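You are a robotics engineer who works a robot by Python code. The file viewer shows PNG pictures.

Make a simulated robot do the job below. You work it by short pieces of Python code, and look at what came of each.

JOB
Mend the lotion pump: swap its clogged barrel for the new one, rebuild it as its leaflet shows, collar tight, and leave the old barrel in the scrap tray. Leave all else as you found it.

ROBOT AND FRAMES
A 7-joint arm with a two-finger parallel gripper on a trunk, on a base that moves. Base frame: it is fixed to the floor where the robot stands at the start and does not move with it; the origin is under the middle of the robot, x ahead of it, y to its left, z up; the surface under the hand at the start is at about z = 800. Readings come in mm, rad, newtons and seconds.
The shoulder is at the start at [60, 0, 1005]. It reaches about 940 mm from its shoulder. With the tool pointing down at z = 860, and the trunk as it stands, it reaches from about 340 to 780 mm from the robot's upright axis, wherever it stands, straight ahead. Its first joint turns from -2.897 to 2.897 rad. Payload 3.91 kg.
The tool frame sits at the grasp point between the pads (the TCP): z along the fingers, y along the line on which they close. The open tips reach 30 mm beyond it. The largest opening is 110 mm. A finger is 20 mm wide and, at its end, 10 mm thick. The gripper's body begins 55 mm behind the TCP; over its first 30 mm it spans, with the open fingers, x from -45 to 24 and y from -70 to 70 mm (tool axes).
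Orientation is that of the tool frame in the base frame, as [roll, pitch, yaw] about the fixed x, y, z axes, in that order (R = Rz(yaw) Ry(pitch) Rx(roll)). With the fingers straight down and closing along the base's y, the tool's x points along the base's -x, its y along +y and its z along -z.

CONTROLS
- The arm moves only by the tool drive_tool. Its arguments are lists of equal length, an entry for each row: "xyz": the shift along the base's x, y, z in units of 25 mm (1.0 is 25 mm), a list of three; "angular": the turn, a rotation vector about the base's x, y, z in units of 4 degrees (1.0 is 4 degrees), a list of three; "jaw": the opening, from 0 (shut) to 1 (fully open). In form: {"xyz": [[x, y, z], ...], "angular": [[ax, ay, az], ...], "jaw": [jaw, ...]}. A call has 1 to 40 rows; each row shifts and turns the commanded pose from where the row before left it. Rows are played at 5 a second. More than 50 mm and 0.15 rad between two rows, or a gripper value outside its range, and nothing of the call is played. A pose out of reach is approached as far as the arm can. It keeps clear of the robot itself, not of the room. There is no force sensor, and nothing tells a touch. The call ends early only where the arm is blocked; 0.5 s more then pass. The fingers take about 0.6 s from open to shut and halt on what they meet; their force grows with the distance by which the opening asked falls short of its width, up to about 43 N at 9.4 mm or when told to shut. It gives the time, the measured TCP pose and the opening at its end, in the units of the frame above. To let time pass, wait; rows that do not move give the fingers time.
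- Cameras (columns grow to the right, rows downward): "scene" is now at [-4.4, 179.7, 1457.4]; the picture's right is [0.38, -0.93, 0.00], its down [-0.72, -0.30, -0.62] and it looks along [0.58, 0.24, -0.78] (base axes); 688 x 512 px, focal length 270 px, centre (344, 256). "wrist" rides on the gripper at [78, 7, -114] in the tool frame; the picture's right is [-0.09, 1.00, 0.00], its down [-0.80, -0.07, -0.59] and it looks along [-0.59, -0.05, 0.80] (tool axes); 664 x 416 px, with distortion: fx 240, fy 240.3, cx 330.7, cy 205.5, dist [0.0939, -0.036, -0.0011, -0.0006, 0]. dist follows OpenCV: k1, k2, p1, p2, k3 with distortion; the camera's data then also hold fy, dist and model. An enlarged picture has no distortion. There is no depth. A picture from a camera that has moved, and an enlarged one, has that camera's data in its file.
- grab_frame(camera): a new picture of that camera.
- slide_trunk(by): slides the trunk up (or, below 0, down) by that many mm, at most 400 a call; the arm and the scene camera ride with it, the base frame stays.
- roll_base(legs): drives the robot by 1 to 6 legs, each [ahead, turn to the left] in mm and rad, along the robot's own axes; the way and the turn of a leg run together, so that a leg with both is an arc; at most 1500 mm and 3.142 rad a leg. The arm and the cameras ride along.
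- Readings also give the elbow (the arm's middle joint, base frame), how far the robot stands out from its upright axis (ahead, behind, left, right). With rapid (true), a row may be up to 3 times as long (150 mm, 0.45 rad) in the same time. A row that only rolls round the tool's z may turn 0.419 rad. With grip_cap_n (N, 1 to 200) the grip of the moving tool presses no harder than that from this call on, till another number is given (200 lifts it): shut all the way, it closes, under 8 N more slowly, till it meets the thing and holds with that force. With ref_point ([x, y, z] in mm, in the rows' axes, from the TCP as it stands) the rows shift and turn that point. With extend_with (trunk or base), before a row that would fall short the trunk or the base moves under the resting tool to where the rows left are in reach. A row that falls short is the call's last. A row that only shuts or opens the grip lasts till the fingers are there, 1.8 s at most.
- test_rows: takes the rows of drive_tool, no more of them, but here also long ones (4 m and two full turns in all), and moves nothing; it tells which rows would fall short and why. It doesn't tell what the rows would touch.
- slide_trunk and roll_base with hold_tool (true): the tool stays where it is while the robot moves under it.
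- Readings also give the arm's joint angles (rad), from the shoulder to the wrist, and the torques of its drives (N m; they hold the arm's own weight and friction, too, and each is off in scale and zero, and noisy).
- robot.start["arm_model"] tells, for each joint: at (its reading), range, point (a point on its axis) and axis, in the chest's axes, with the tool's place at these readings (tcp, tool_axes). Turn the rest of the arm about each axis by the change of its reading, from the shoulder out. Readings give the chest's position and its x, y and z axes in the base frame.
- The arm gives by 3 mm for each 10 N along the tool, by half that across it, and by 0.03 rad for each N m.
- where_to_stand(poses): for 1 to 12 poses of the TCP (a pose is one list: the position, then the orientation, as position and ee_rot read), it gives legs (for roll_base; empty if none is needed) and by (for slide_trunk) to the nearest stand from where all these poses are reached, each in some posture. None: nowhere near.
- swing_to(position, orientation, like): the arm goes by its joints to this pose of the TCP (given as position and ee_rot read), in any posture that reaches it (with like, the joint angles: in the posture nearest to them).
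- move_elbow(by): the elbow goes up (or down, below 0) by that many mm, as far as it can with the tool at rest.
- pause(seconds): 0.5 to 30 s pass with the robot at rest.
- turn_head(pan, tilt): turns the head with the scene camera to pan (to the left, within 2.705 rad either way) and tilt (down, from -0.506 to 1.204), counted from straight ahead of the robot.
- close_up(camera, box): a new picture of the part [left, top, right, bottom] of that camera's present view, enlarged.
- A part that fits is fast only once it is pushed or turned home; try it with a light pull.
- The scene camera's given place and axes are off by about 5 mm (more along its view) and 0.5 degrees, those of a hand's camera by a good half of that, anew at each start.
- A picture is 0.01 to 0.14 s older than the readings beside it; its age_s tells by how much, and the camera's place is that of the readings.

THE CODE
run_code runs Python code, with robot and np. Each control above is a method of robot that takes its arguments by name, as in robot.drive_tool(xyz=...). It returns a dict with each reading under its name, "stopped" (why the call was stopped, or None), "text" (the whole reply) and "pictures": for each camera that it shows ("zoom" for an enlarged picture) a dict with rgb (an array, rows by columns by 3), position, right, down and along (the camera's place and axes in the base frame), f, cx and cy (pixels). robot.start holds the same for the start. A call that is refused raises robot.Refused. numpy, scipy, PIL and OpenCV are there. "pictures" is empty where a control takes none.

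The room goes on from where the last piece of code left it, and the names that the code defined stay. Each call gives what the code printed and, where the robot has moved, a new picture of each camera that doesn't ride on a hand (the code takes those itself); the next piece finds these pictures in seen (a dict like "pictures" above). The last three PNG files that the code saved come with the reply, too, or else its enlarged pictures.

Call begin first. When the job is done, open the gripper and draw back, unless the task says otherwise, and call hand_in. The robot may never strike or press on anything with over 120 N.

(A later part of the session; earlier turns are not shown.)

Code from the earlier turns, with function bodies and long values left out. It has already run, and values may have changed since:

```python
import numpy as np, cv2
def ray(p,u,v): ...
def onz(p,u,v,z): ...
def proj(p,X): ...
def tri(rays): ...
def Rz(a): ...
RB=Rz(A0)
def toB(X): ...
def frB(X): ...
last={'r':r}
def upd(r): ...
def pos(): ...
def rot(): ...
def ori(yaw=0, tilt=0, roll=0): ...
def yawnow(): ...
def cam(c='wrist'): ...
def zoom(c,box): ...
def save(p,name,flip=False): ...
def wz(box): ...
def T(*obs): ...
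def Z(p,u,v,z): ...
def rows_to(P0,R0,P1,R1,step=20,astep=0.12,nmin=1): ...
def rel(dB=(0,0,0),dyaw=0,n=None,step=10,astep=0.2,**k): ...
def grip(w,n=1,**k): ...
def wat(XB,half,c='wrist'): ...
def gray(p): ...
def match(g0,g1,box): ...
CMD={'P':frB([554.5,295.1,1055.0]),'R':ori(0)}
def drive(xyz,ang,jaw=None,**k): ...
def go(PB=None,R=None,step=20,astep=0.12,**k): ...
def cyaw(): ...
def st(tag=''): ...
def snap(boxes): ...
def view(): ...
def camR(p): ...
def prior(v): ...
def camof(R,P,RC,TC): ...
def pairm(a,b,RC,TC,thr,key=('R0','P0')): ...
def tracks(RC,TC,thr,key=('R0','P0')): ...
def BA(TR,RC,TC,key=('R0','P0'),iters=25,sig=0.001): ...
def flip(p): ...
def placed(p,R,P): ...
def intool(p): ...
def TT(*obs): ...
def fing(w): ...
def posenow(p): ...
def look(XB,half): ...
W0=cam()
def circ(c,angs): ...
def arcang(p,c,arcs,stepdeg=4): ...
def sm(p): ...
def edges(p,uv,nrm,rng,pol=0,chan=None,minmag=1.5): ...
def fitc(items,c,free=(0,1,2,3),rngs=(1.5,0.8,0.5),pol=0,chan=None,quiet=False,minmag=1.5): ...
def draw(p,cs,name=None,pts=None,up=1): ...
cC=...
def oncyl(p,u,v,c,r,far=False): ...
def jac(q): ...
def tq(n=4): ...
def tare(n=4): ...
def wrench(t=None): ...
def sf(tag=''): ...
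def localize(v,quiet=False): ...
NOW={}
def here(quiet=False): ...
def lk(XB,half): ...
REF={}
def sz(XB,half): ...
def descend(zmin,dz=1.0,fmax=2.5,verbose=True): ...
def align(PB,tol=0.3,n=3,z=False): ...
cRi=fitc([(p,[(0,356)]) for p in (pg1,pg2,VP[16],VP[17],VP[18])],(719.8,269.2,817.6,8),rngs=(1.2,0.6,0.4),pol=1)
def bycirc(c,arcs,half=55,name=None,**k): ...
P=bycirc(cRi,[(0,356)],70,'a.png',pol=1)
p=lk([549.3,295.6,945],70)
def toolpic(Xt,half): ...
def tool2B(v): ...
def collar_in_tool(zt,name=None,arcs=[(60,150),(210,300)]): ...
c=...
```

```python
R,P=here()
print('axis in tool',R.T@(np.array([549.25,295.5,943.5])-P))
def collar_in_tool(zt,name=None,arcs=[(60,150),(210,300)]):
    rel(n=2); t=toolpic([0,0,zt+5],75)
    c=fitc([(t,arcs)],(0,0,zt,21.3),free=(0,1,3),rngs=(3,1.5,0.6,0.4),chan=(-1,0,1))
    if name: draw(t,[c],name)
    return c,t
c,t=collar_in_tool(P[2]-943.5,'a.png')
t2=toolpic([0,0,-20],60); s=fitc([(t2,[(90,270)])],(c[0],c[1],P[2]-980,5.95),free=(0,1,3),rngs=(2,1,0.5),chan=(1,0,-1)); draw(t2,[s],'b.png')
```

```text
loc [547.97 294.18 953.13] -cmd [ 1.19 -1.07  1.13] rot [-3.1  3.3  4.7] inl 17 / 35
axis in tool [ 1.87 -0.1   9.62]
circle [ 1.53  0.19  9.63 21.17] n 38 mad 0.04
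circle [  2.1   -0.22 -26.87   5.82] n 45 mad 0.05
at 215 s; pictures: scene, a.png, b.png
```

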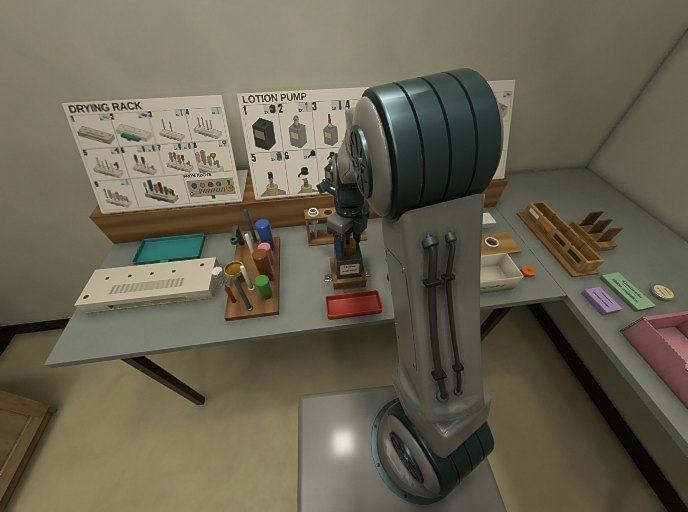

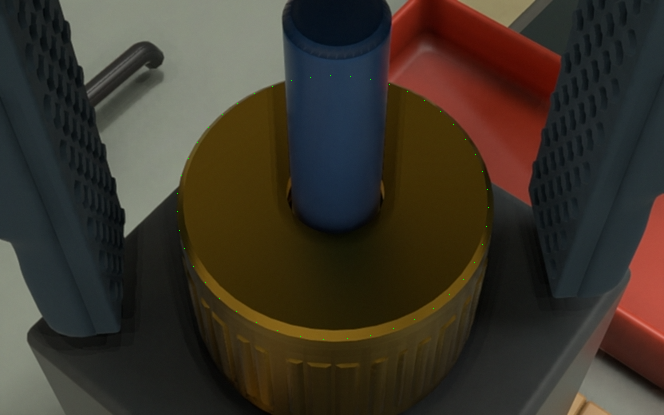

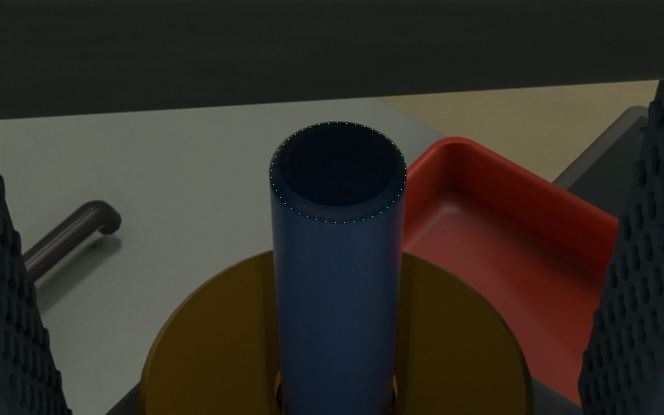

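```python
rel(tool2B([1.7,0,0])); c,t=collar_in_tool(9.5); tare()
grip(47); grip(0,grip_cap_n=200); rel(n=3); sf('shut')
cp0=toolpic([0,0,20],75); save(cp0,'a.png')
for i in range(10):
    rel(dyaw=0.04); rel(); sf(str(last['r']['joint torques'][6]))
    if abs(wrench()[5])>1.5: break
cp1=toolpic([0,0,20],75); save(cp1,'b.png')
```

```text
circle [-0.79  0.73  9.5  21.17] n 41 mad 0.03
shut cmd [548.04 296.4  952.  ] yaw -2.40 err [ 1.2 -1.7  1.5] rerr [-3  4  4] w 41.8 F [ 0.6  0.3 -0.4] M [0.03 0.09 0.01] 
-0.2 cmd [548.04 296.4  952.  ] yaw -2.36 err [ 1.3 -1.6  1.5] rerr [-4  5 -8] w 41.8 F [-0.6  0.3 -0. ] M [-0.18 -0.11  0.21] 
-0.27 cmd [548.04 296.4  952.  ] yaw -2.32 err [ 1.3 -1.6  1.5] rerr [-3  4 -3] w 41.8 F [-0.8  0.5 -0.5] M [-0.04 -0.23  0.28] 
-0.27 cmd [548.04 296.4  952.  ] yaw -2.28 err [ 1.3 -1.6  1.6] rerr [-2  4 -9] w 41.8 F [-0.6  2.5 -0. ] M [-0.1  -0.28  0.28] 
-0.25 cmd [548.04 296.4  952.  ] yaw -2.24 err [ 1.3 -1.6  1.6] rerr [-4  4 -9] w 41.8 F [0.3 2.7 0.2] M [-0.09 -0.12  0.26] 
-0.23 cmd [548.04 296.4  952.  ] yaw -2.20 err [ 1.3 -1.6  1.6] rerr [-5  0 -4] w 41.8 F [ 0.3  2.7 -0.1] M [-0.02 -0.11  0.24] 
-0.2 cmd [548.04 296.4  952.  ] yaw -2.16 err [ 1.3 -1.6  1.6] rerr [-4  2 -3] w 41.8 F [-0.5  0.5 -0.1] M [ 0.07 -0.13  0.21] 
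-0.22 cmd [548.04 296.4  952.  ] yaw -2.12 err [ 1.3 -1.6  1.6] rerr [-5  2 -6] w 41.8 F [ 0.6  0.7 -2.6] M [0.04 0.04 0.23] 
-0.18 cmd [548.04 296.4  952.  ] yaw -2.08 err [ 1.2 -1.7  1.7] rerr [-6  2 -6] w 41.8 F [-2.  -0.2  0.9] M [ 0.05 -0.42  0.2 ] 
-0.17 cmd [548.04 296.4  952.  ] yaw -2.04 err [ 1.2 -1.7  1.7] rerr [-2  2 -4] w 41.8 F [-2.1  0.2 -2.8] M [ 0.08 -0.01  0.18] 
-0.1 cmd [548.04 296.4  952.  ] yaw -2.00 err [ 1.2 -1.7  1.7] rerr [-5  2 -3] w 41.8 F [ 0.4  2.7 -2.6] M [-0.23  0.06  0.11]
at 228 s; pictures: scene, a.png, b.png
```

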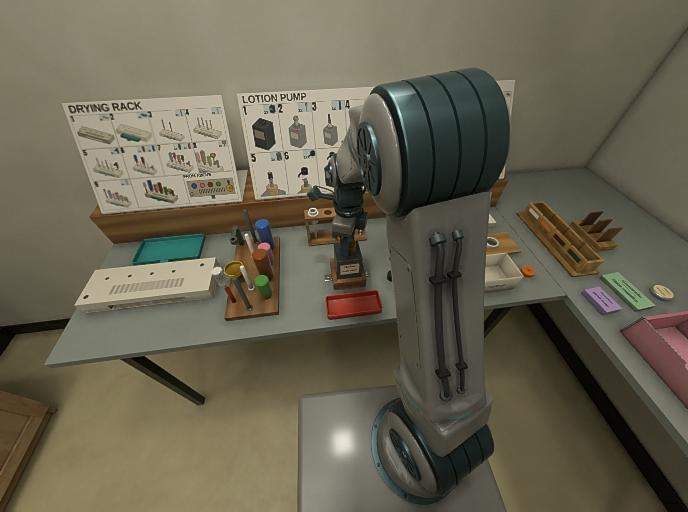

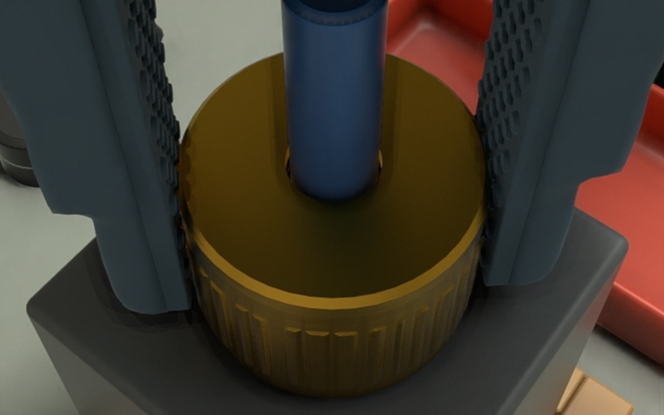

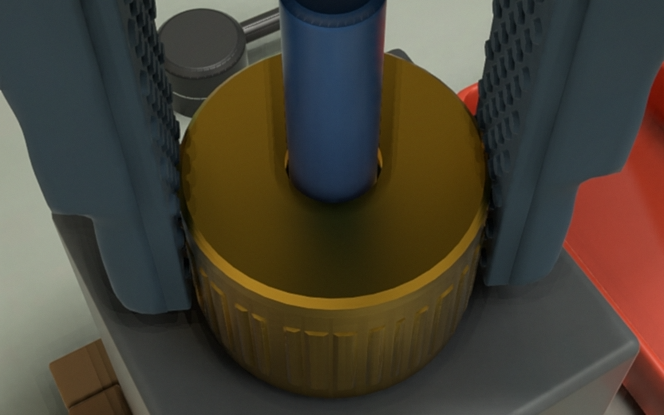

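```python
def turn(total,step=0.2,fz=0.0,feed=0.0,mmax=0.6,gain=0.2):
    n=int(round(abs(total)/step)); s=np.sign(total)*step
    for i in range(n):
        w=wrench(); dz=float(np.clip((fz-w[2])*gain,-1,1))+feed*s
        rel((0,0,dz),dyaw=s,n=2); rel(); sf()
        if last['r']['stopped'] or abs(wrench()[5])>mmax or np.abs(wrench()[:3]).max()>20: return 'limit'
print(turn(2.0))
save(toolpic([0,0,20],75),'a.png'); save(sz([549,295.5,935],40),'b.png')
```

```text
cmd [548.04 296.4  952.53] yaw -1.80 err [ 1.2 -1.5  1.3] rerr [-5  1 -1] w 41.8 F [-2.3  3.1 -0.6] M [-0.04 -0.08  0.01] 
 cmd [548.04 296.4  952.65] yaw -1.60 err [ 1.3 -1.6  1.2] rerr [-5  1  9] w 41.8 F [0.1 1.3 2.8] M [-0.11 -0.04 -0.02] 
 cmd [548.04 296.4  952.1 ] yaw -1.40 err [ 1.4 -1.6  1.9] rerr [-5 -1  8] w 41.8 F [0.  1.3 2.9] M [-0.19 -0.13 -0.01] 
 cmd [548.04 296.4  951.51] yaw -1.20 err [ 1.9 -1.   2.9] rerr [-4 -2  6] w 41.8 F [-0.8  0.7 -2.1] M [-0.03 -0.27  0.04] 
 cmd [548.04 296.4  951.92] yaw -1.00 err [ 1.9 -1.   2.6] rerr [-5 -1  2] w 41.8 F [-0.2  1.3 -2.1] M [-0.18 -0.13  0.05] 
 cmd [548.04 296.4  952.35] yaw -0.80 err [ 1.8 -1.   2.2] rerr [-4 -3 -1] w 41.8 F [-2.   2.2 -2.2] M [-0.25  0.2   0.  ] 
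 cmd [548.04 296.4  952.79] yaw -0.60 err [ 1.9 -1.   1.9] rerr [-4 -5  5] w 41.8 F [-0.7  2.5 -2.4] M [-0.35  0.62  0.  ] 
 cmd [548.04 296.4  953.27] yaw -0.40 err [ 1.8 -0.8  1.5] rerr [ 0 -4  4] w 41.8 F [-0.6  4.3 -0.1] M [-0.33  0.5   0.04] 
 cmd [548.04 296.4  953.29] yaw -0.20 err [ 1.7 -0.9  1.6] rerr [-3 -7  5] w 41.8 F [-0.9  4.1 -3. ] M [-0.48 -0.2  -0.03] 
 cmd [548.04 296.4  953.9 ] yaw 0.00 err [ 1.  -0.4  0.2] rerr [-3 -5  5] w 41.8 F [-0.4  3.5 -0.3] M [-0.04 -0.15  0.07] 
None
at 239 s; pictures: scene, a.png, b.png
```

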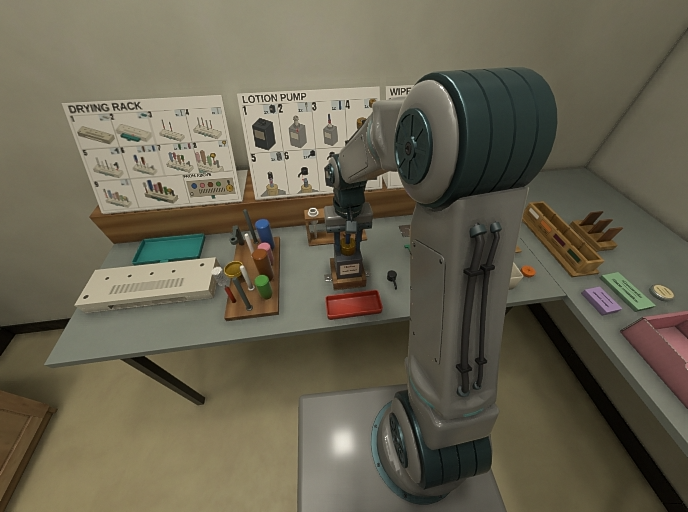

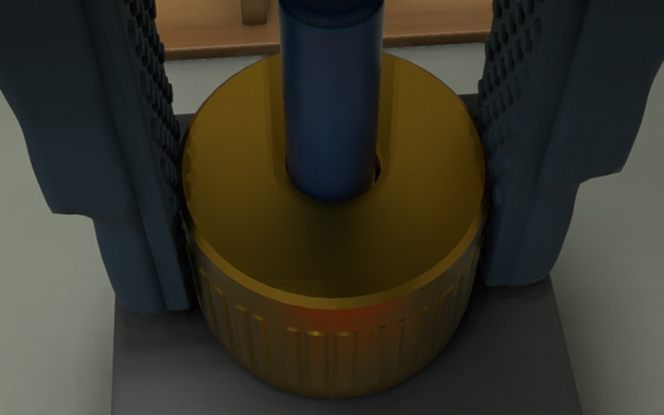

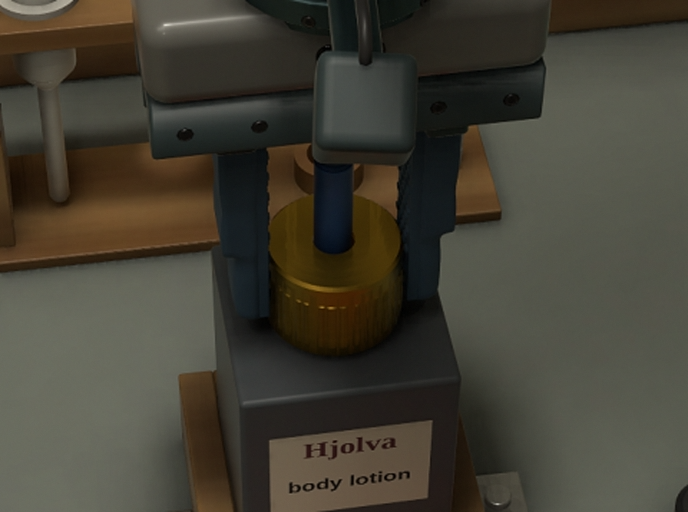

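```python
rel((0.2,-0.6,0))
print(turn(2.6,fz=1.5,feed=0.5,gain=0.12))
save(toolpic([0,0,20],75),'a.png'); save(sz([549,295.5,935],40),'b.png'); print(last['r']['joint angles'])
```

```text
cmd [548.24 295.8  954.16] yaw 0.20 err [ 0.4 -0.5  0.6] rerr [ 5 -5  6] w 41.8 F [-0.4 -0.9  2.1] M [-0.35 -0.01  0.02] 
 cmd [548.24 295.8  954.19] yaw 0.40 err [ 0.8 -0.7  0.8] rerr [ 4 -1  4] w 41.8 F [ 1.1 -0.9  2.3] M [-0.45 -0.06  0.04] 
 cmd [548.24 295.8  954.19] yaw 0.60 err [ 1.3 -0.5  1.3] rerr [ 2 -1  7] w 41.8 F [3.4 0.7 0.7] M [-0.81  0.36 -0.03] 
 cmd [548.24 295.8  954.39] yaw 0.80 err [ 0.8 -0.7  1.1] rerr [ 4 -3  6] w 41.8 F [ 0.9 -0.9  0.9] M [-0.45 -0.01  0.03] 
 cmd [548.24 295.8  954.56] yaw 1.00 err [ 0.1 -0.2  0.6] rerr [ 6 -2  3] w 41.8 F [-0.8 -0.9  2.1] M [-0.4  -0.24  0.04] 
 cmd [548.24 295.8  954.58] yaw 1.20 err [0.  0.  0.6] rerr [ 7 -4  5] w 41.8 F [-0.4 -0.9  1. ] M [-0.55 -0.11  0.05] 
 cmd [548.24 295.8  954.74] yaw 1.40 err [0.  0.  0.6] rerr [6 1 4] w 41.8 F [-0.5 -0.6  0.4] M [-0.61 -0.11  0.02] 
 cmd [548.24 295.8  954.98] yaw 1.60 err [ 0.  -0.1  0.5] rerr [9 0 8] w 41.8 F [-1.  -0.4  2.1] M [-0.61 -0.15  0.03] 
 cmd [548.24 295.8  955.01] yaw 1.80 err [ 0.1 -0.1  0.5] rerr [8 1 8] w 41.8 F [0.2 0.1 1.6] M [-0.58  0.04  0.06] 
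 cmd [548.24 295.8  955.09] yaw 2.00 err [0.  0.2 0.4] rerr [5 2 4] w 41.8 F [-0.4  2.4  0.2] M [-0.48 -0.11  0.04] 
 cmd [548.24 295.8  955.34] yaw 2.20 err [0.  0.2 0.3] rerr [2 1 6] w 41.8 F [-0.4  3.3  0.2] M [-0.6  -0.13  0.01] 
 cmd [548.24 295.8  955.6 ] yaw 2.40 err [0.  0.2 0.1] rerr [2 3 4] w 41.8 F [-0.5  3.6 -0.5] M [-0.7  -0.19 -0.02] 
 cmd [548.24 295.8  955.94] yaw 2.60 err [ 1.9 -0.5 -0.7] rerr [1 4 5] w 41.8 F [-0.2  3.4  2.4] M [-0.67 -0.12 -0.02] 
None
[0.323, 0.368, 0.606, 1.944, -0.26, 0.909, -2.239]
at 254 s; pictures: scene, a.png, b.png
```

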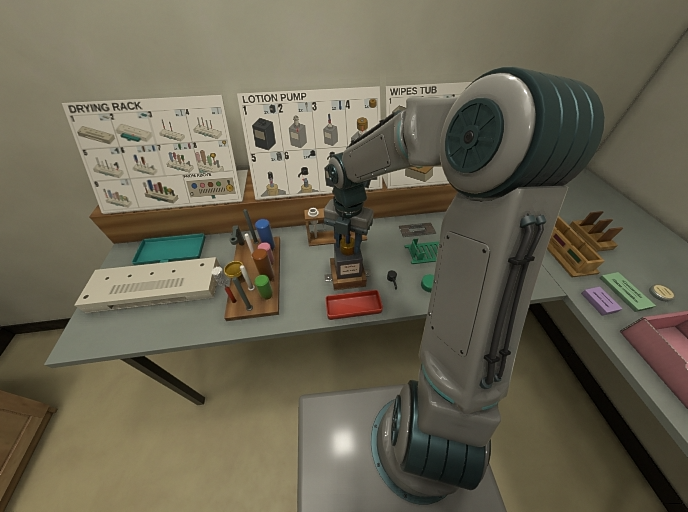

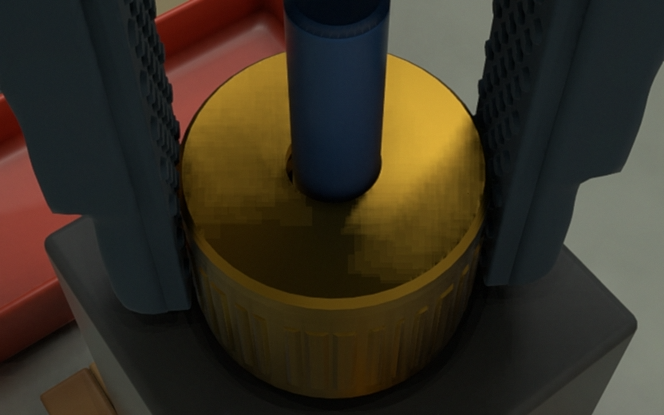

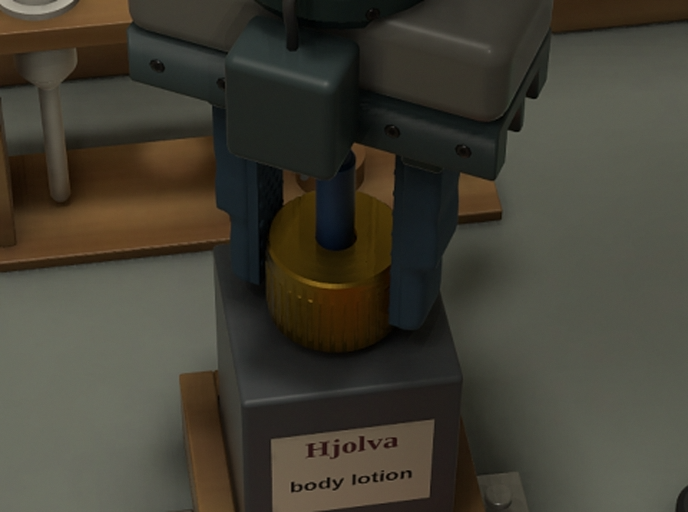

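```python
for i in range(3):
    rel((0,0,0.6)); rel(); sf()
    if wrench()[2]>5: break
rel((0,0,-0.6*(i+1)-0.4)); rel(); sf()
```

```text
cmd [548.24 295.8  956.54] yaw 2.60 err [ 1.9 -0.5 -1.3] rerr [1 4 5] w 41.8 F [0.3 3.2 3. ] M [-0.57 -0.05  0.02] 
 cmd [548.24 295.8  957.14] yaw 2.60 err [ 1.9  0.  -1.7] rerr [-1  5  4] w 41.8 F [2.  4.9 5.2] M [-0.59  0.28  0.06] 
 cmd [548.24 295.8  955.54] yaw 2.60 err [ 1.9 -0.4 -0.3] rerr [2 4 2] w 41.8 F [-1.8  4.2  1.6] M [-0.49 -0.64 -0.  ]
at 256 s; pictures: scene
```

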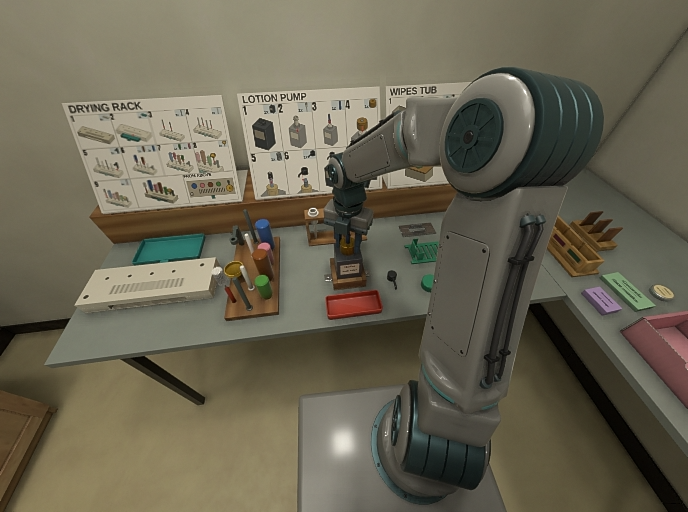

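```python
grip(58); rel(n=2); rel(dyaw=-5.0,astep=0.25); rel(n=2); print(last['r']['joint angles'])
c,t=collar_in_tool(9.8,'a.png'); d=tool2B([c[0],c[1],0]); print(d); rel(d*0.8)
c,t=collar_in_tool(9.8,'a.png'); tare()
grip(47); grip(0); rel(n=3); sf('shut')
print(turn(2.4,fz=2,feed=0.48,gain=0.12))
save(toolpic([0,0,20],75),'a.png'); save(sz([549,295.5,935],40),'b.png')
```

```text
[-0.473, 0.333, -0.349, 1.941, 0.143, 0.894, 2.4]
circle [-1.45  0.33  9.8  21.13] n 41 mad 0.06
[-0.85 -1.22 -0.  ]
circle [-0.13  0.5   9.8  21.13] n 41 mad 0.05
shut cmd [547.56 294.82 955.54] yaw -2.40 err [1.3 0.4 0.8] rerr [0 1 4] w 41.9 F [-0.1  0.1 -0.2] M [-0.03 -0.03 -0.02] 
 cmd [547.56 294.82 955.9 ] yaw -2.20 err [0.8 0.4 0.6] rerr [-1 -3  4] w 41.9 F [-2.9  0.7  2.5] M [-0.12 -0.15 -0.04] 
 cmd [547.56 294.82 955.94] yaw -2.00 err [1.3 0.2 0.7] rerr [-1  3  3] w 41.9 F [ 1.1 -1.4  5.4] M [-0.04  0.33  0.01] 
 cmd [547.56 294.82 955.63] yaw -1.80 err [1.3 0.  1.1] rerr [1 0 4] w 41.9 F [-0.2 -2.   3.3] M [-0.07 -0.04  0.01] 
 cmd [547.56 294.82 955.57] yaw -1.60 err [1.1 0.1 1.2] rerr [-3 -4  7] w 41.9 F [-2.7 -1.1  2.7] M [-0.17 -0.19 -0.01] 
 cmd [547.56 294.82 955.59] yaw -1.40 err [1.3 0.  1.2] rerr [ 0 -3  8] w 41.9 F [-1.1 -1.8  0.6] M [-0.13  0.    0.01] 
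 cmd [547.56 294.82 955.84] yaw -1.20 err [1.  0.  1.2] rerr [-1 -4  7] w 41.9 F [-2.8 -1.4  2.8] M [-0.16 -0.15  0.02] 
 cmd [547.56 294.82 955.84] yaw -1.00 err [1.4 0.3 1.2] rerr [-2 -2  6] w 41.9 F [-0.6 -1.6  2.8] M [-0.32 -0.08 -0.04] 
 cmd [547.56 294.82 955.84] yaw -0.80 err [ 0.7  0.1 -0.2] rerr [-2 -3  5] w 41.9 F [-0.8 -2.1  0.5] M [-0.1  -0.12  0.  ] 
 cmd [547.56 294.82 956.11] yaw -0.60 err [ 0.8 -0.1 -0.3] rerr [ 1 -3  4] w 41.9 F [-1.4 -2.   2.3] M [-0.15 -0.16  0.03] 
 cmd [547.56 294.82 956.17] yaw -0.40 err [ 0.7  0.2 -0.4] rerr [-1 -3  6] w 41.9 F [-1.9 -1.3  0.5] M [-0.35  0.05  0.  ] 
 cmd [547.56 294.82 956.45] yaw -0.20 err [ 0.7  0.1 -0.5] rerr [ 2 -4 10] w 41.9 F [-1.  -1.9  0.1] M [-0.19 -0.1   0.03] 
 cmd [547.56 294.82 956.77] yaw 0.00 err [ 0.8  0.3 -0.8] rerr [ 3 -3 10] w 41.9 F [-0.1  0.8  2.8] M [-0.49  0.07 -0.06] 
None
at 280 s; pictures: scene, a.png, b.png
```

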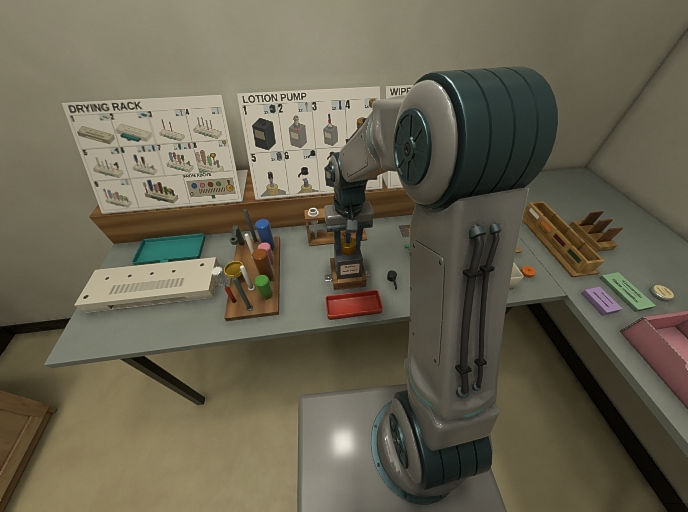

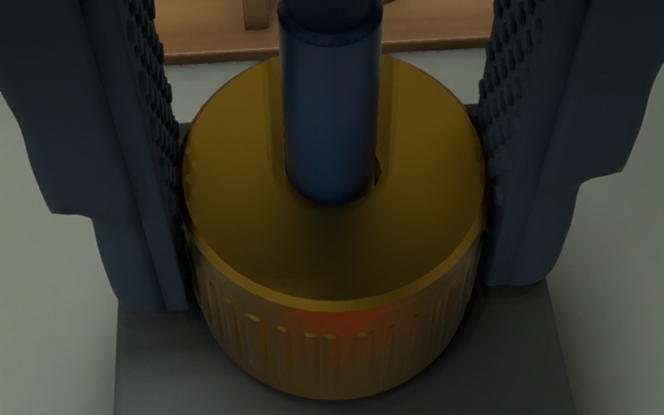

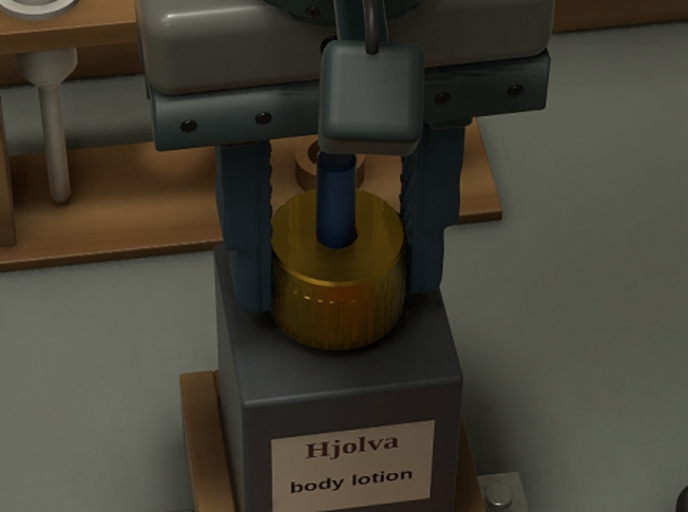

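```python
rel((0.4,0.2,0))
print(turn(2.6,fz=2.5,feed=0.48,gain=0.15))
save(toolpic([0,0,20],75),'a.png'); save(sz([549,295.5,935],40),'b.png')
```

```text
cmd [547.96 295.02 957.14] yaw 0.20 err [ 0.3  0.3 -1. ] rerr [ 1 -6  9] w 41.9 F [-0.2  1.2  2.9] M [-0.34 -0.03 -0.04] 
 cmd [547.96 295.02 957.17] yaw 0.40 err [ 0.7 -0.8 -0.1] rerr [ 5 -2  7] w 41.9 F [-1.  -1.5  2.7] M [-0.23 -0.19 -0.01] 
 cmd [547.96 295.02 957.23] yaw 0.60 err [ 0.7 -0.7 -0. ] rerr [ 4 -2  4] w 41.9 F [-0.1 -2.2  3.3] M [-0.29  0.06  0.08] 
 cmd [547.96 295.02 957.2 ] yaw 0.80 err [ 0.7 -0.8  0.1] rerr [4 1 5] w 41.9 F [-0.9 -1.   3. ] M [-0.4  -0.14  0.05] 
 cmd [547.96 295.02 957.22] yaw 1.00 err [ 0.6 -0.5  0.1] rerr [3 1 2] w 41.9 F [1.1 0.6 3. ] M [-0.36  0.14  0.07] 
 cmd [547.96 295.02 957.24] yaw 1.20 err [ 0.5 -0.4  0.2] rerr [ 3 -2  2] w 41.9 F [-0.7 -0.2 -2.2] M [-0.31 -0.09  0.06] 
 cmd [547.96 295.02 958.04] yaw 1.40 err [ 0.5 -0.5 -0.5] rerr [ 2 -1  7] w 41.9 F [-1.  -0.9  0.1] M [-0.43 -0.16  0.03] 
 cmd [547.96 295.02 958.5 ] yaw 1.60 err [ 0.5 -0.5 -0.9] rerr [5 0 9] w 41.9 F [-0.5 -0.4 -0.1] M [-0.54 -0.08  0.02] 
 cmd [547.96 295.02 958.98] yaw 1.80 err [ 0.4  0.2 -0.1] rerr [5 3 9] w 41.9 F [-0.7 -0.2  1.9] M [-0.6  -0.11  0.03] 
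 cmd [547.96 295.02 959.16] yaw 2.00 err [ 0.4  0.  -0.1] rerr [ 7  1 10] w 41.9 F [-0.4 -0.6  1.9] M [-0.39 -0.06  0.07] 
 cmd [547.96 295.02 959.34] yaw 2.20 err [ 0.3  0.6 -0.3] rerr [3 4 7] w 41.9 F [-0.1  0.2  3.1] M [-0.74 -0.01 -0.03] 
 cmd [547.96 295.02 959.35] yaw 2.40 err [ 0.4  0.  -0.2] rerr [5 3 4] w 41.9 F [-0.8 -0.1  2.8] M [-0.59 -0.21  0.06] 
 cmd [547.96 295.02 959.4 ] yaw 2.60 err [ 0.4  0.4 -0.2] rerr [3 4 5] w 41.9 F [0.9 2.4 3.3] M [-0.77  0.03 -0.02] 
None
at 294 s; pictures: scene, a.png, b.png
```

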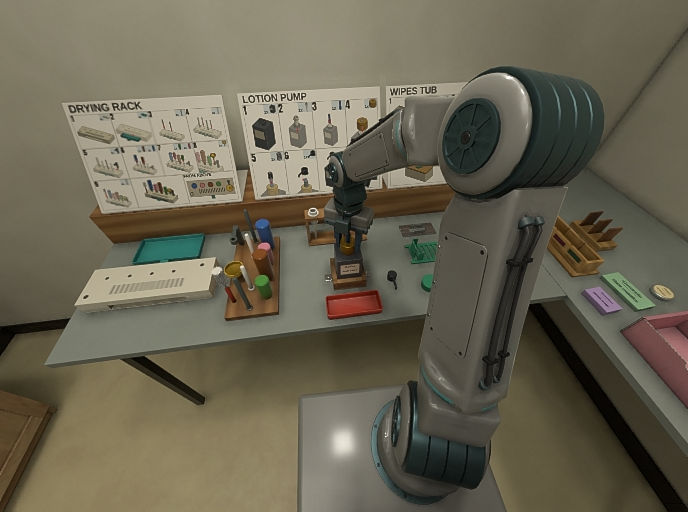

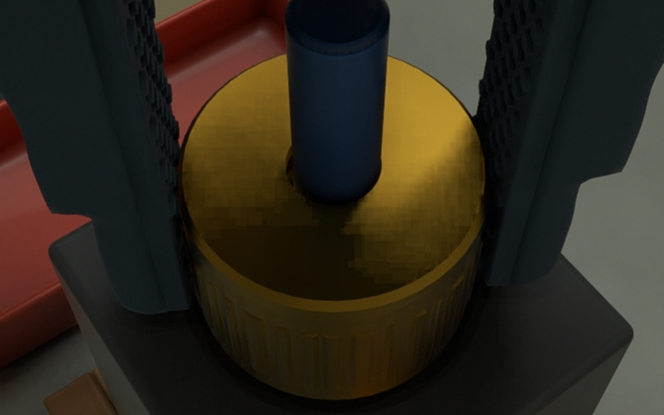

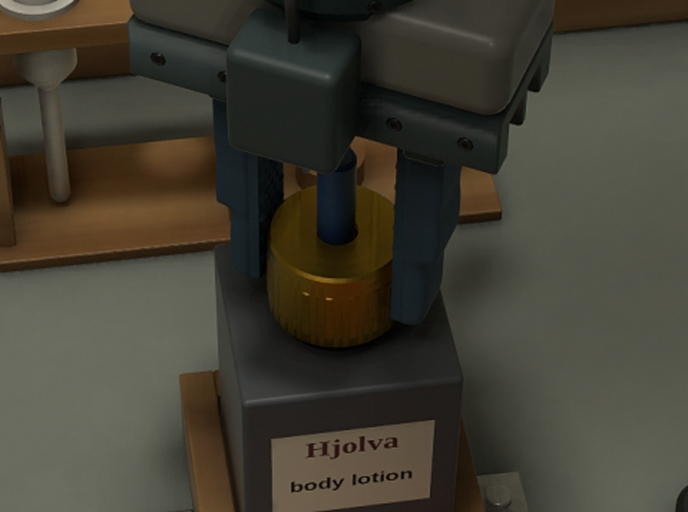

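```python
for i in range(4):
    rel((0,0,0.6)); rel(); sf()
    if wrench()[2]>5.5: break
held=wrench()[2]>4.5
if held:
    rel((0,0,-0.6*(i+1)-0.6)); rel(); sf()
    grip(58); rel(n=2); rel(dyaw=-5.0,astep=0.25); rel(n=2)
    c,t=collar_in_tool(9.8,'a.png'); d=tool2B([c[0],c[1],0]); print(d); rel(d*0.7)
    c,t=collar_in_tool(9.8,'a.png'); tare()
    grip(47); grip(0); rel(n=3); sf('shut')
    print(turn(2.4,fz=2.5,feed=0.48,gain=0.15))
save(toolpic([0,0,20],75),'a.png'); save(sz([549,295.5,935],40),'b.png')
```

```text
cmd [547.96 295.02 960.  ] yaw 2.60 err [ 0.3  0.5 -0.8] rerr [3 4 5] w 41.9 F [0.5 1.9 3.2] M [-0.62 -0.07 -0.03] 
 cmd [547.96 295.02 960.6 ] yaw 2.60 err [ 0.4  0.4 -1.4] rerr [3 4 5] w 41.9 F [1.4 3.1 5.4] M [-0.68  0.18  0.01] 
 cmd [547.96 295.02 961.2 ] yaw 2.60 err [ 0.6 -0.2 -1.8] rerr [6 3 6] w 41.9 F [-0.1  2.2  8. ] M [-0.68 -0.13  0.  ] 
 cmd [547.96 295.02 958.8 ] yaw 2.60 err [0.4 0.5 0.4] rerr [3 4 5] w 41.9 F [-0.9  0.7  1.8] M [-0.21 -0.42  0.07] 
circle [-0.21  0.25  9.8  21.11] n 41 mad 0.05
[ 0.01 -0.33 -0.  ]
circle [-0.22  0.27  9.8  21.11] n 39 mad 0.04
shut cmd [547.97 294.79 958.8 ] yaw -2.40 err [ 0.5 -0.5 -0.5] rerr [1 5 8] w 41.4 F [ 0.5  0.4 -0.3] M [0.02 0.08 0.  ] 
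 cmd [547.97 294.79 959.31] yaw -2.20 err [ 0.6 -0.4 -0.9] rerr [-1  5  9] w 41.4 F [-0.2  0.8 -0.4] M [-0.06 -0.06 -0.01] 
 cmd [547.97 294.79 959.85] yaw -2.00 err [ 0.5 -0.5 -1.4] rerr [-1  7  8] w 41.4 F [-0.3  0.5 -0.5] M [-0.19 -0.06 -0.02] 
 cmd [547.97 294.79 960.39] yaw -1.80 err [ 0.6 -0.5 -1.8] rerr [-3  6  6] w 41.4 F [0.9 0.8 2.1] M [-0.18  0.13 -0.  ] 
 cmd [547.97 294.79 960.55] yaw -1.60 err [ 0.6 -0.9 -1.7] rerr [-2  6  9] w 41.4 F [-1.  -1.7  2.5] M [-0.03 -0.15  0.03] 
 cmd [547.97 294.79 960.64] yaw -1.40 err [ 2.5 -0.1 -0.5] rerr [1 3 7] w 41.4 F [-0.4 -1.2  2.6] M [-0.31 -0.08 -0.02] 
 cmd [547.97 294.79 960.72] yaw -1.20 err [ 2.4  0.4 -0.6] rerr [-5  4  7] w 41.4 F [1.4 0.5 2.7] M [-0.18  0.19 -0.  ] 
 cmd [547.97 294.79 960.78] yaw -1.00 err [ 2.5  0.4 -0.6] rerr [-5  4  7] w 41.4 F [0.7 0.4 2.8] M [-0.09  0.07 -0.02] 
 cmd [547.97 294.79 960.83] yaw -0.80 err [ 0.7  1.4 -1. ] rerr [-3  0  6] w 41.4 F [-0.9  0.6  0.1] M [-0.14 -0.12  0.04] 
 cmd [547.97 294.79 961.29] yaw -0.60 err [ 0.7  1.2 -1.4] rerr [-5  0  7] w 41.4 F [-0.4 -1.5  2.7] M [-0.15  0.04  0.05] 
 cmd [547.97 294.79 961.35] yaw -0.40 err [ 0.7  1.  -1.3] rerr [ 0 -1  5] w 41.4 F [-0.7 -2.3  0.6] M [-0.21 -0.11  0.05] 
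 cmd [547.97 294.79 961.74] yaw -0.20 err [ 0.7  1.2 -1.5] rerr [-2 -2  2] w 41.4 F [1.4 0.8 2.4] M [-0.57  0.21 -0.  ] 
 cmd [547.97 294.79 961.84] yaw 0.00 err [ 0.7  0.9 -1.5] rerr [ 1 -2 10] w 41.4 F [-0.5 -1.   3.1] M [-0.32 -0.07 -0.02] 
None
at 320 s; pictures: scene, a.png, b.png
```

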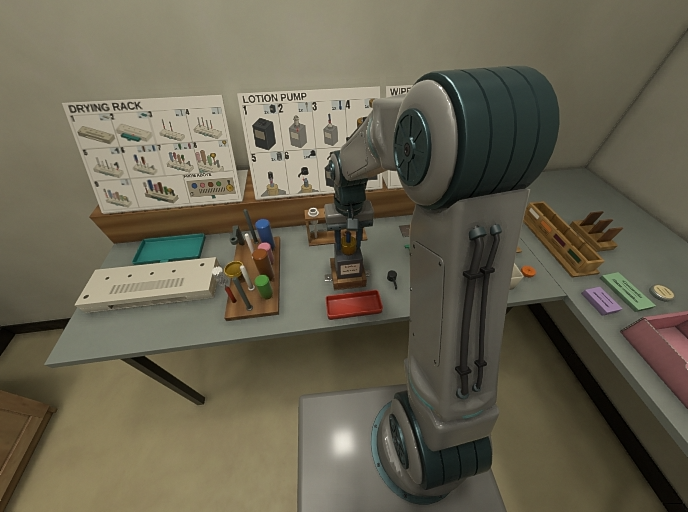

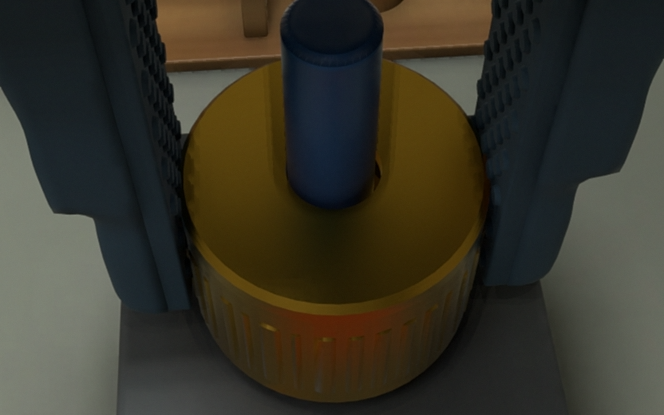

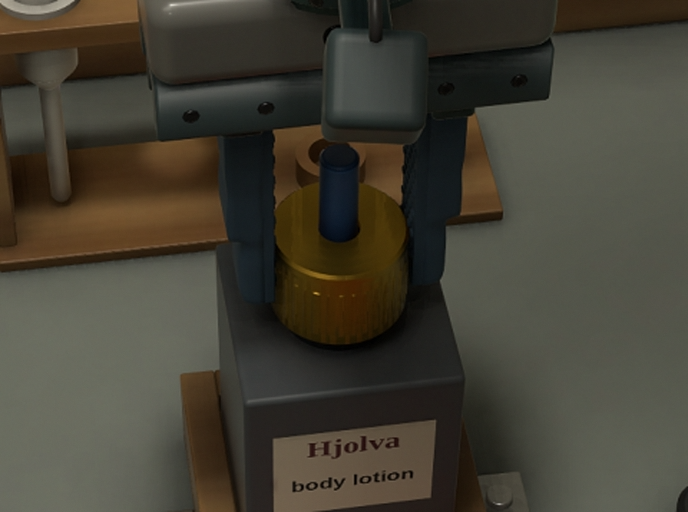

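```python
rel((0.2,0.5,0))
print(turn(2.6,fz=2.5,feed=0.48,gain=0.15))
save(toolpic([0,0,20],75),'a.png'); save(sz([549,295.5,935],40),'b.png')
```

```text
cmd [548.17 295.29 961.9 ] yaw 0.20 err [ 1.2  0.5 -0.4] rerr [-2 -5  8] w 41.4 F [ 1.1  2.2 -0.1] M [-0.55  0.22 -0.05] 
 cmd [548.17 295.29 962.38] yaw 0.40 err [1.2 0.  0.2] rerr [-3 -3 10] w 41.4 F [0.  1.8 0.5] M [-0.35  0.02 -0.02] 
 cmd [548.17 295.29 962.77] yaw 0.60 err [ 1.1 -0.2  0.6] rerr [-1 -2 11] w 41.4 F [0.1 1.3 0.8] M [-0.55  0.03 -0.04] 
 cmd [548.17 295.29 963.12] yaw 0.80 err [ 1.2  0.  -0.1] rerr [ 0 -3  9] w 41.4 F [-0.3  1.8  0.8] M [-0.44 -0.06 -0.05] 
 cmd [548.17 295.29 963.47] yaw 1.00 err [1.6 0.2 0.6] rerr [-1 -3 10] w 41.4 F [-0.8  2.2  0.9] M [-0.51 -0.16 -0.03] 
 cmd [548.17 295.29 963.81] yaw 1.20 err [-0.6  0.8  0.1] rerr [ 2 -3  9] w 41.4 F [-0.5  2.1  0.6] M [-0.44 -0.09 -0.02] 
 cmd [548.17 295.29 964.19] yaw 1.40 err [-0.   0.5 -0.5] rerr [ 3 -2  9] w 41.4 F [ 1.2  2.7 -0.2] M [-0.61  0.18 -0.04] 
 cmd [548.17 295.29 964.68] yaw 1.60 err [ 2.2  0.2 -0.1] rerr [ 3 -1 10] w 41.4 F [0.4 2.4 0.6] M [-0.55  0.07 -0.06] 
 cmd [548.17 295.29 965.07] yaw 1.80 err [ 2.4  0.6 -0.5] rerr [ 0 -1 11] w 41.4 F [-0.6  2.5 -0. ] M [-0.46 -0.13 -0.02] 
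 cmd [548.17 295.29 965.54] yaw 2.00 err [0.7 0.6 0.3] rerr [ 2  0 10] w 41.4 F [-0.2  2.9 -0.1] M [-0.64 -0.06 -0.02] 
 cmd [548.17 295.29 966.02] yaw 2.20 err [0.6 0.2 0.4] rerr [4 2 9] w 41.4 F [ 1.1  3.2 -0.5] M [-0.77  0.11 -0.02] 
 cmd [548.17 295.29 966.56] yaw 2.40 err [-0.1  0.4  0.3] rerr [2 2 5] w 41.4 F [ 1.2  2.9 -0.4] M [-0.57  0.22 -0.01] 
 cmd [548.17 295.29 967.09] yaw 2.60 err [ 2.2  0.  -0.7] rerr [2 5 9] w 41.4 F [-0.3  3.2  0.2] M [-0.66 -0.08 -0.04] 
None
at 335 s; pictures: scene, a.png, b.png
```

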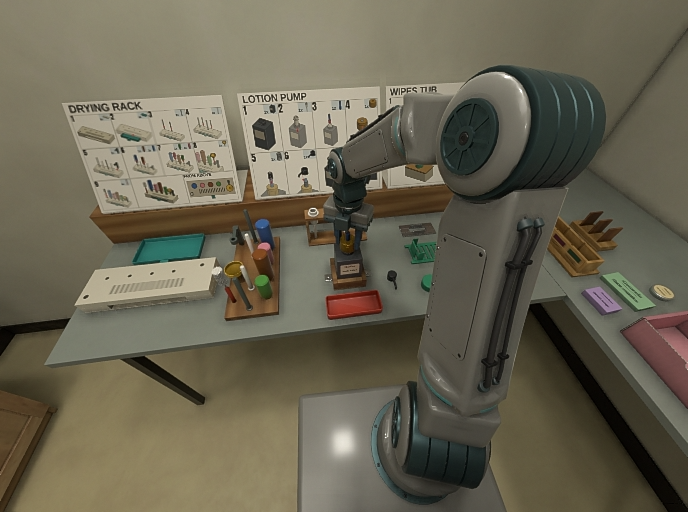

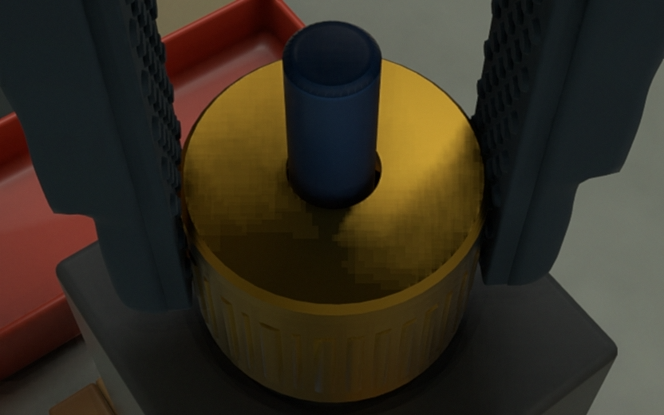

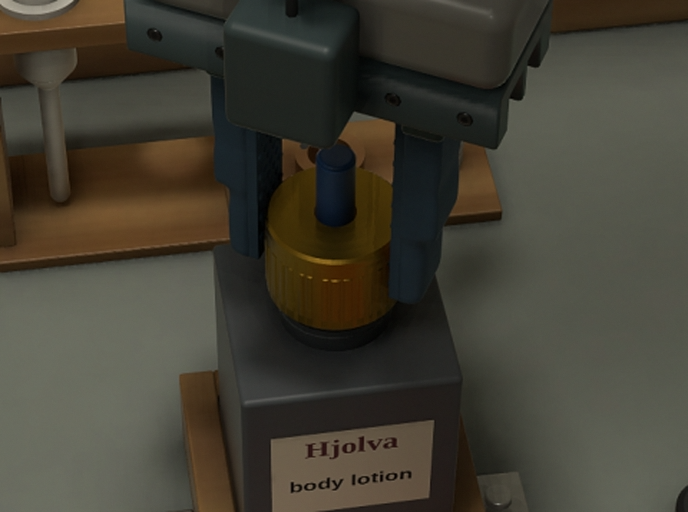

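```python
rel((0.2,0,0))
for i in range(5):
    rel((0,0,4),n=2); rel(); sf()
    if abs(wrench()[2])>4: break
save(toolpic([0,0,20],75),'a.png'); save(sz([549,295.5,950],40),'b.png')
```

```text
cmd [548.37 295.29 971.09] yaw 2.60 err [ 0.9 -1.  -0.6] rerr [0 3 7] w 41.4 F [ 1.7  3.4 -0.9] M [-0.72  0.29  0.02] 
 cmd [548.37 295.29 975.09] yaw 2.60 err [-0.4  0.1 -0.7] rerr [0 3 7] w 41.4 F [ 2.6  3.4 -0.6] M [-0.7   0.46  0.03] 
 cmd [548.37 295.29 979.09] yaw 2.60 err [ 1.3 -0.1 -0.6] rerr [2 2 7] w 41.4 F [ 1.7  3.3 -0.1] M [-0.65  0.36  0.01] 
 cmd [548.37 295.29 983.09] yaw 2.60 err [ 0.5 -0.4  0. ] rerr [1 3 9] w 41.4 F [ 3.1  3.6 -0. ] M [-0.76  0.6  -0.  ] 
 cmd [548.37 295.29 987.09] yaw 2.60 err [ 0.5 -1.1 -0.3] rerr [1 3 9] w 41.4 F [ 2.1  3.2 -0.3] M [-0.65  0.43  0.01]
at 340 s; pictures: scene, a.png, b.png
```

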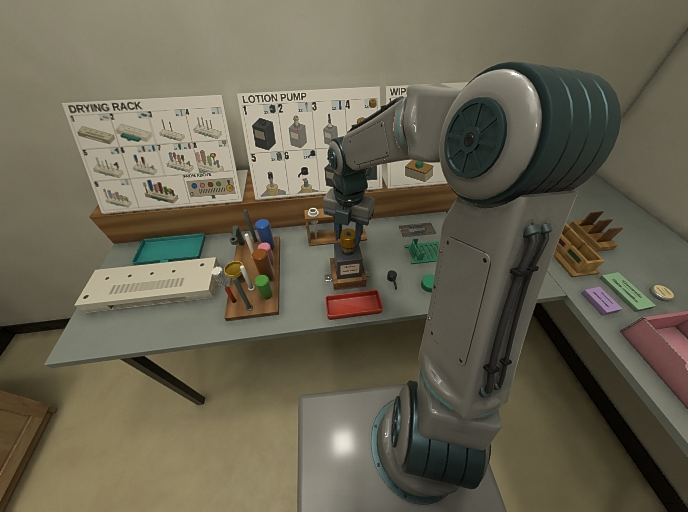

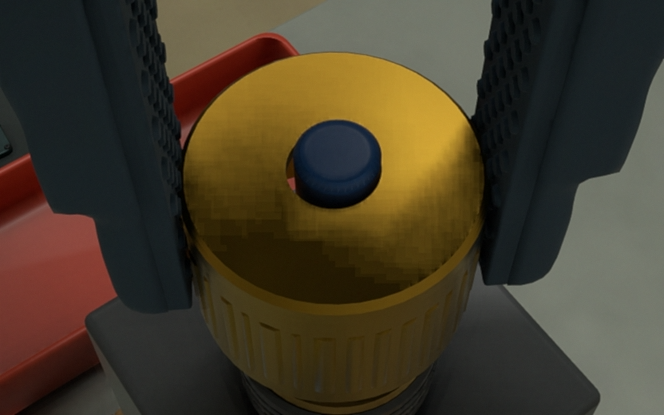

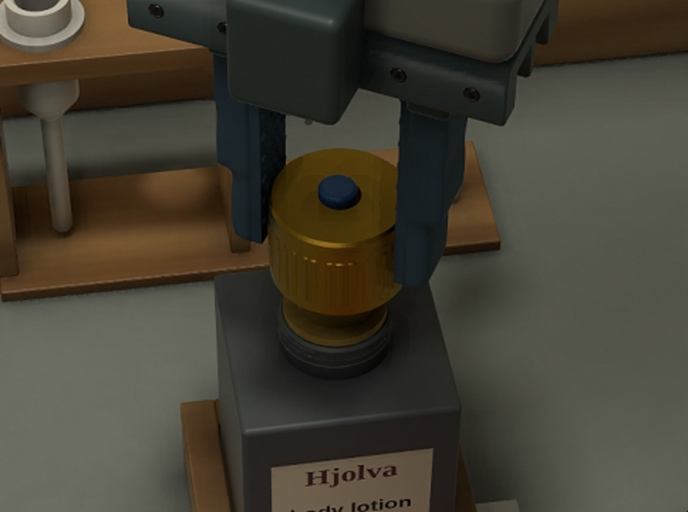

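```python
rel((0,0,55),step=6); rel(dyaw=-2.6,astep=0.22); st()
REF['collar_held']=toolpic([0,0,20],75)
go([625,170,1042],ori(0)); go([625,170,880],step=15); go([625,170,846],step=8); tare()
print(descend(833))
save(look([625,170,820],75),'a.png')
```

```text
cmd [ 548.37  295.29 1042.09] yaw 0.000 err [ 0.5  -0.52  0.91] rerr(mrad) [-1 -3 11] w 41.4 tq [-0.68, -14.96, 0.36, -6.18, -0.06, 0.13, 0.01] 
 cmd [625. 170. 845.] yaw -0.00 err [-0.4  1.1  1.3] rerr [-2 -3 12] w 41.4 F [-1.1  0.   0.1] M [-0.   -0.23  0.01] 
 cmd [625. 170. 844.] yaw -0.00 err [-0.3  1.1  2.1] rerr [-2 -3 12] w 41.4 F [ 1.9  0.1 -1.4] M [-0.06  0.32 -0.03] 
 cmd [625. 170. 843.] yaw -0.00 err [ 0.8  2.  -0.4] rerr [-2 -3 12] w 41.4 F [-1.3  0.2  0.3] M [-0.07 -0.27 -0.  ] 
 cmd [625. 170. 842.] yaw -0.00 err [ 0.1  0.3 -0.1] rerr [-2 -3 12] w 41.4 F [-0.4  0.2 -0.3] M [-0.06 -0.08 -0.01] 
 cmd [625. 170. 841.] yaw -0.00 err [0.5 0.6 0.8] rerr [-2 -3 12] w 41.4 F [-0.8  0.   0.1] M [-0.   -0.17  0.02] 
 cmd [625. 170. 840.] yaw -0.00 err [ 0.4  1.  -0.9] rerr [-2 -3 12] w 41.4 F [-1.2  0.2 -0.2] M [-0.   -0.26  0.02] 
 cmd [625. 170. 839.] yaw -0.00 err [0.4 1.  0.1] rerr [-4 -3 12] w 41.4 F [ 0.9  0.1 -1.1] M [-0.06  0.16 -0.03] 
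 cmd [625. 170. 838.] yaw -0.00 err [0.4 1.  1.1] rerr [-4 -3 12] w 41.4 F [ 0.3 -0.1 -2.6] M [ 0.04 -0.08 -0.  ] 
touch
at 360 s; pictures: scene, a.png
```

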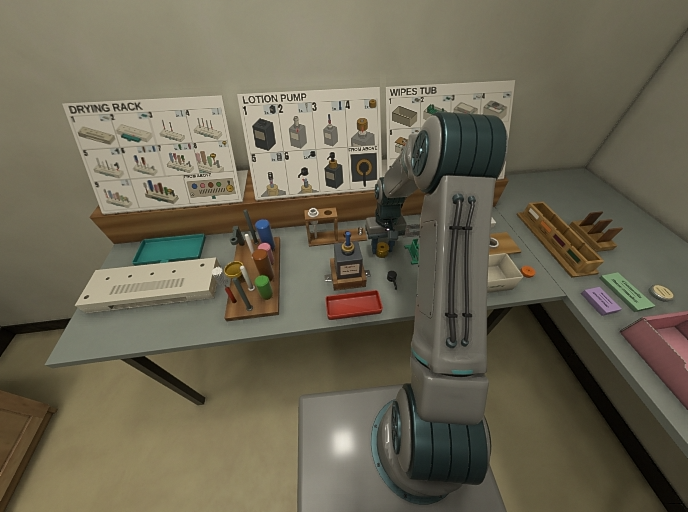

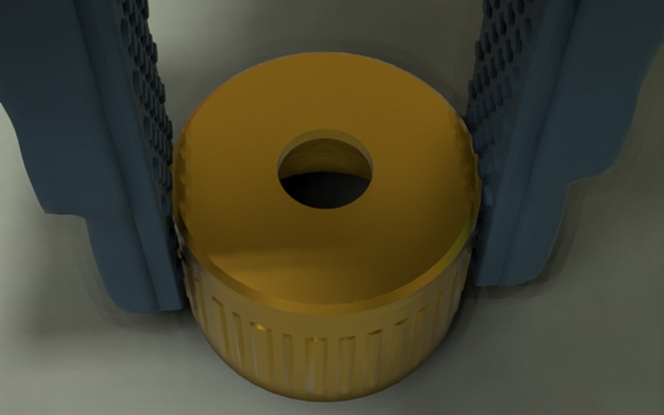

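```python
rel((0,0,0.6)); grip(46); grip(58); rel(n=2)
REF['collar_table']=toolpic([0,0,20],75)
go([625,170,880],step=8); go([625,170,1040]); go([549.3,295.6,1040]); grip(50); go([549.3,295.6,1025]); here()
q1=lk([549,295.5,950],60); save(q1,'a.png')
go([495,295.6,1025]); here(); q2=lk([549,295.5,950],60); save(q2,'b.png')
go([470,310,1020]); go([455,320,1005],ori(0,0.55),astep=0.1); here(); q3=lk([549,295.5,945],60); save(q3,'c.png')
```

```text
loc [ 549.33  295.62 1026.54] -cmd [0.03 0.02 1.54] rot [-3.6 -4.4 12. ] inl 126 / 177
loc [ 495.41  296.25 1024.81] -cmd [ 0.41  0.65 -0.19] rot [-4.1 -3.5 12.1] inl 74 / 111
loc [ 456.39  320.68 1004.73] -cmd [ 1.39  0.68 -0.27] rot [-6.1 -0.8  8.3] inl 14 / 35
at 374 s; pictures: scene, a.png, b.png, c.png
```

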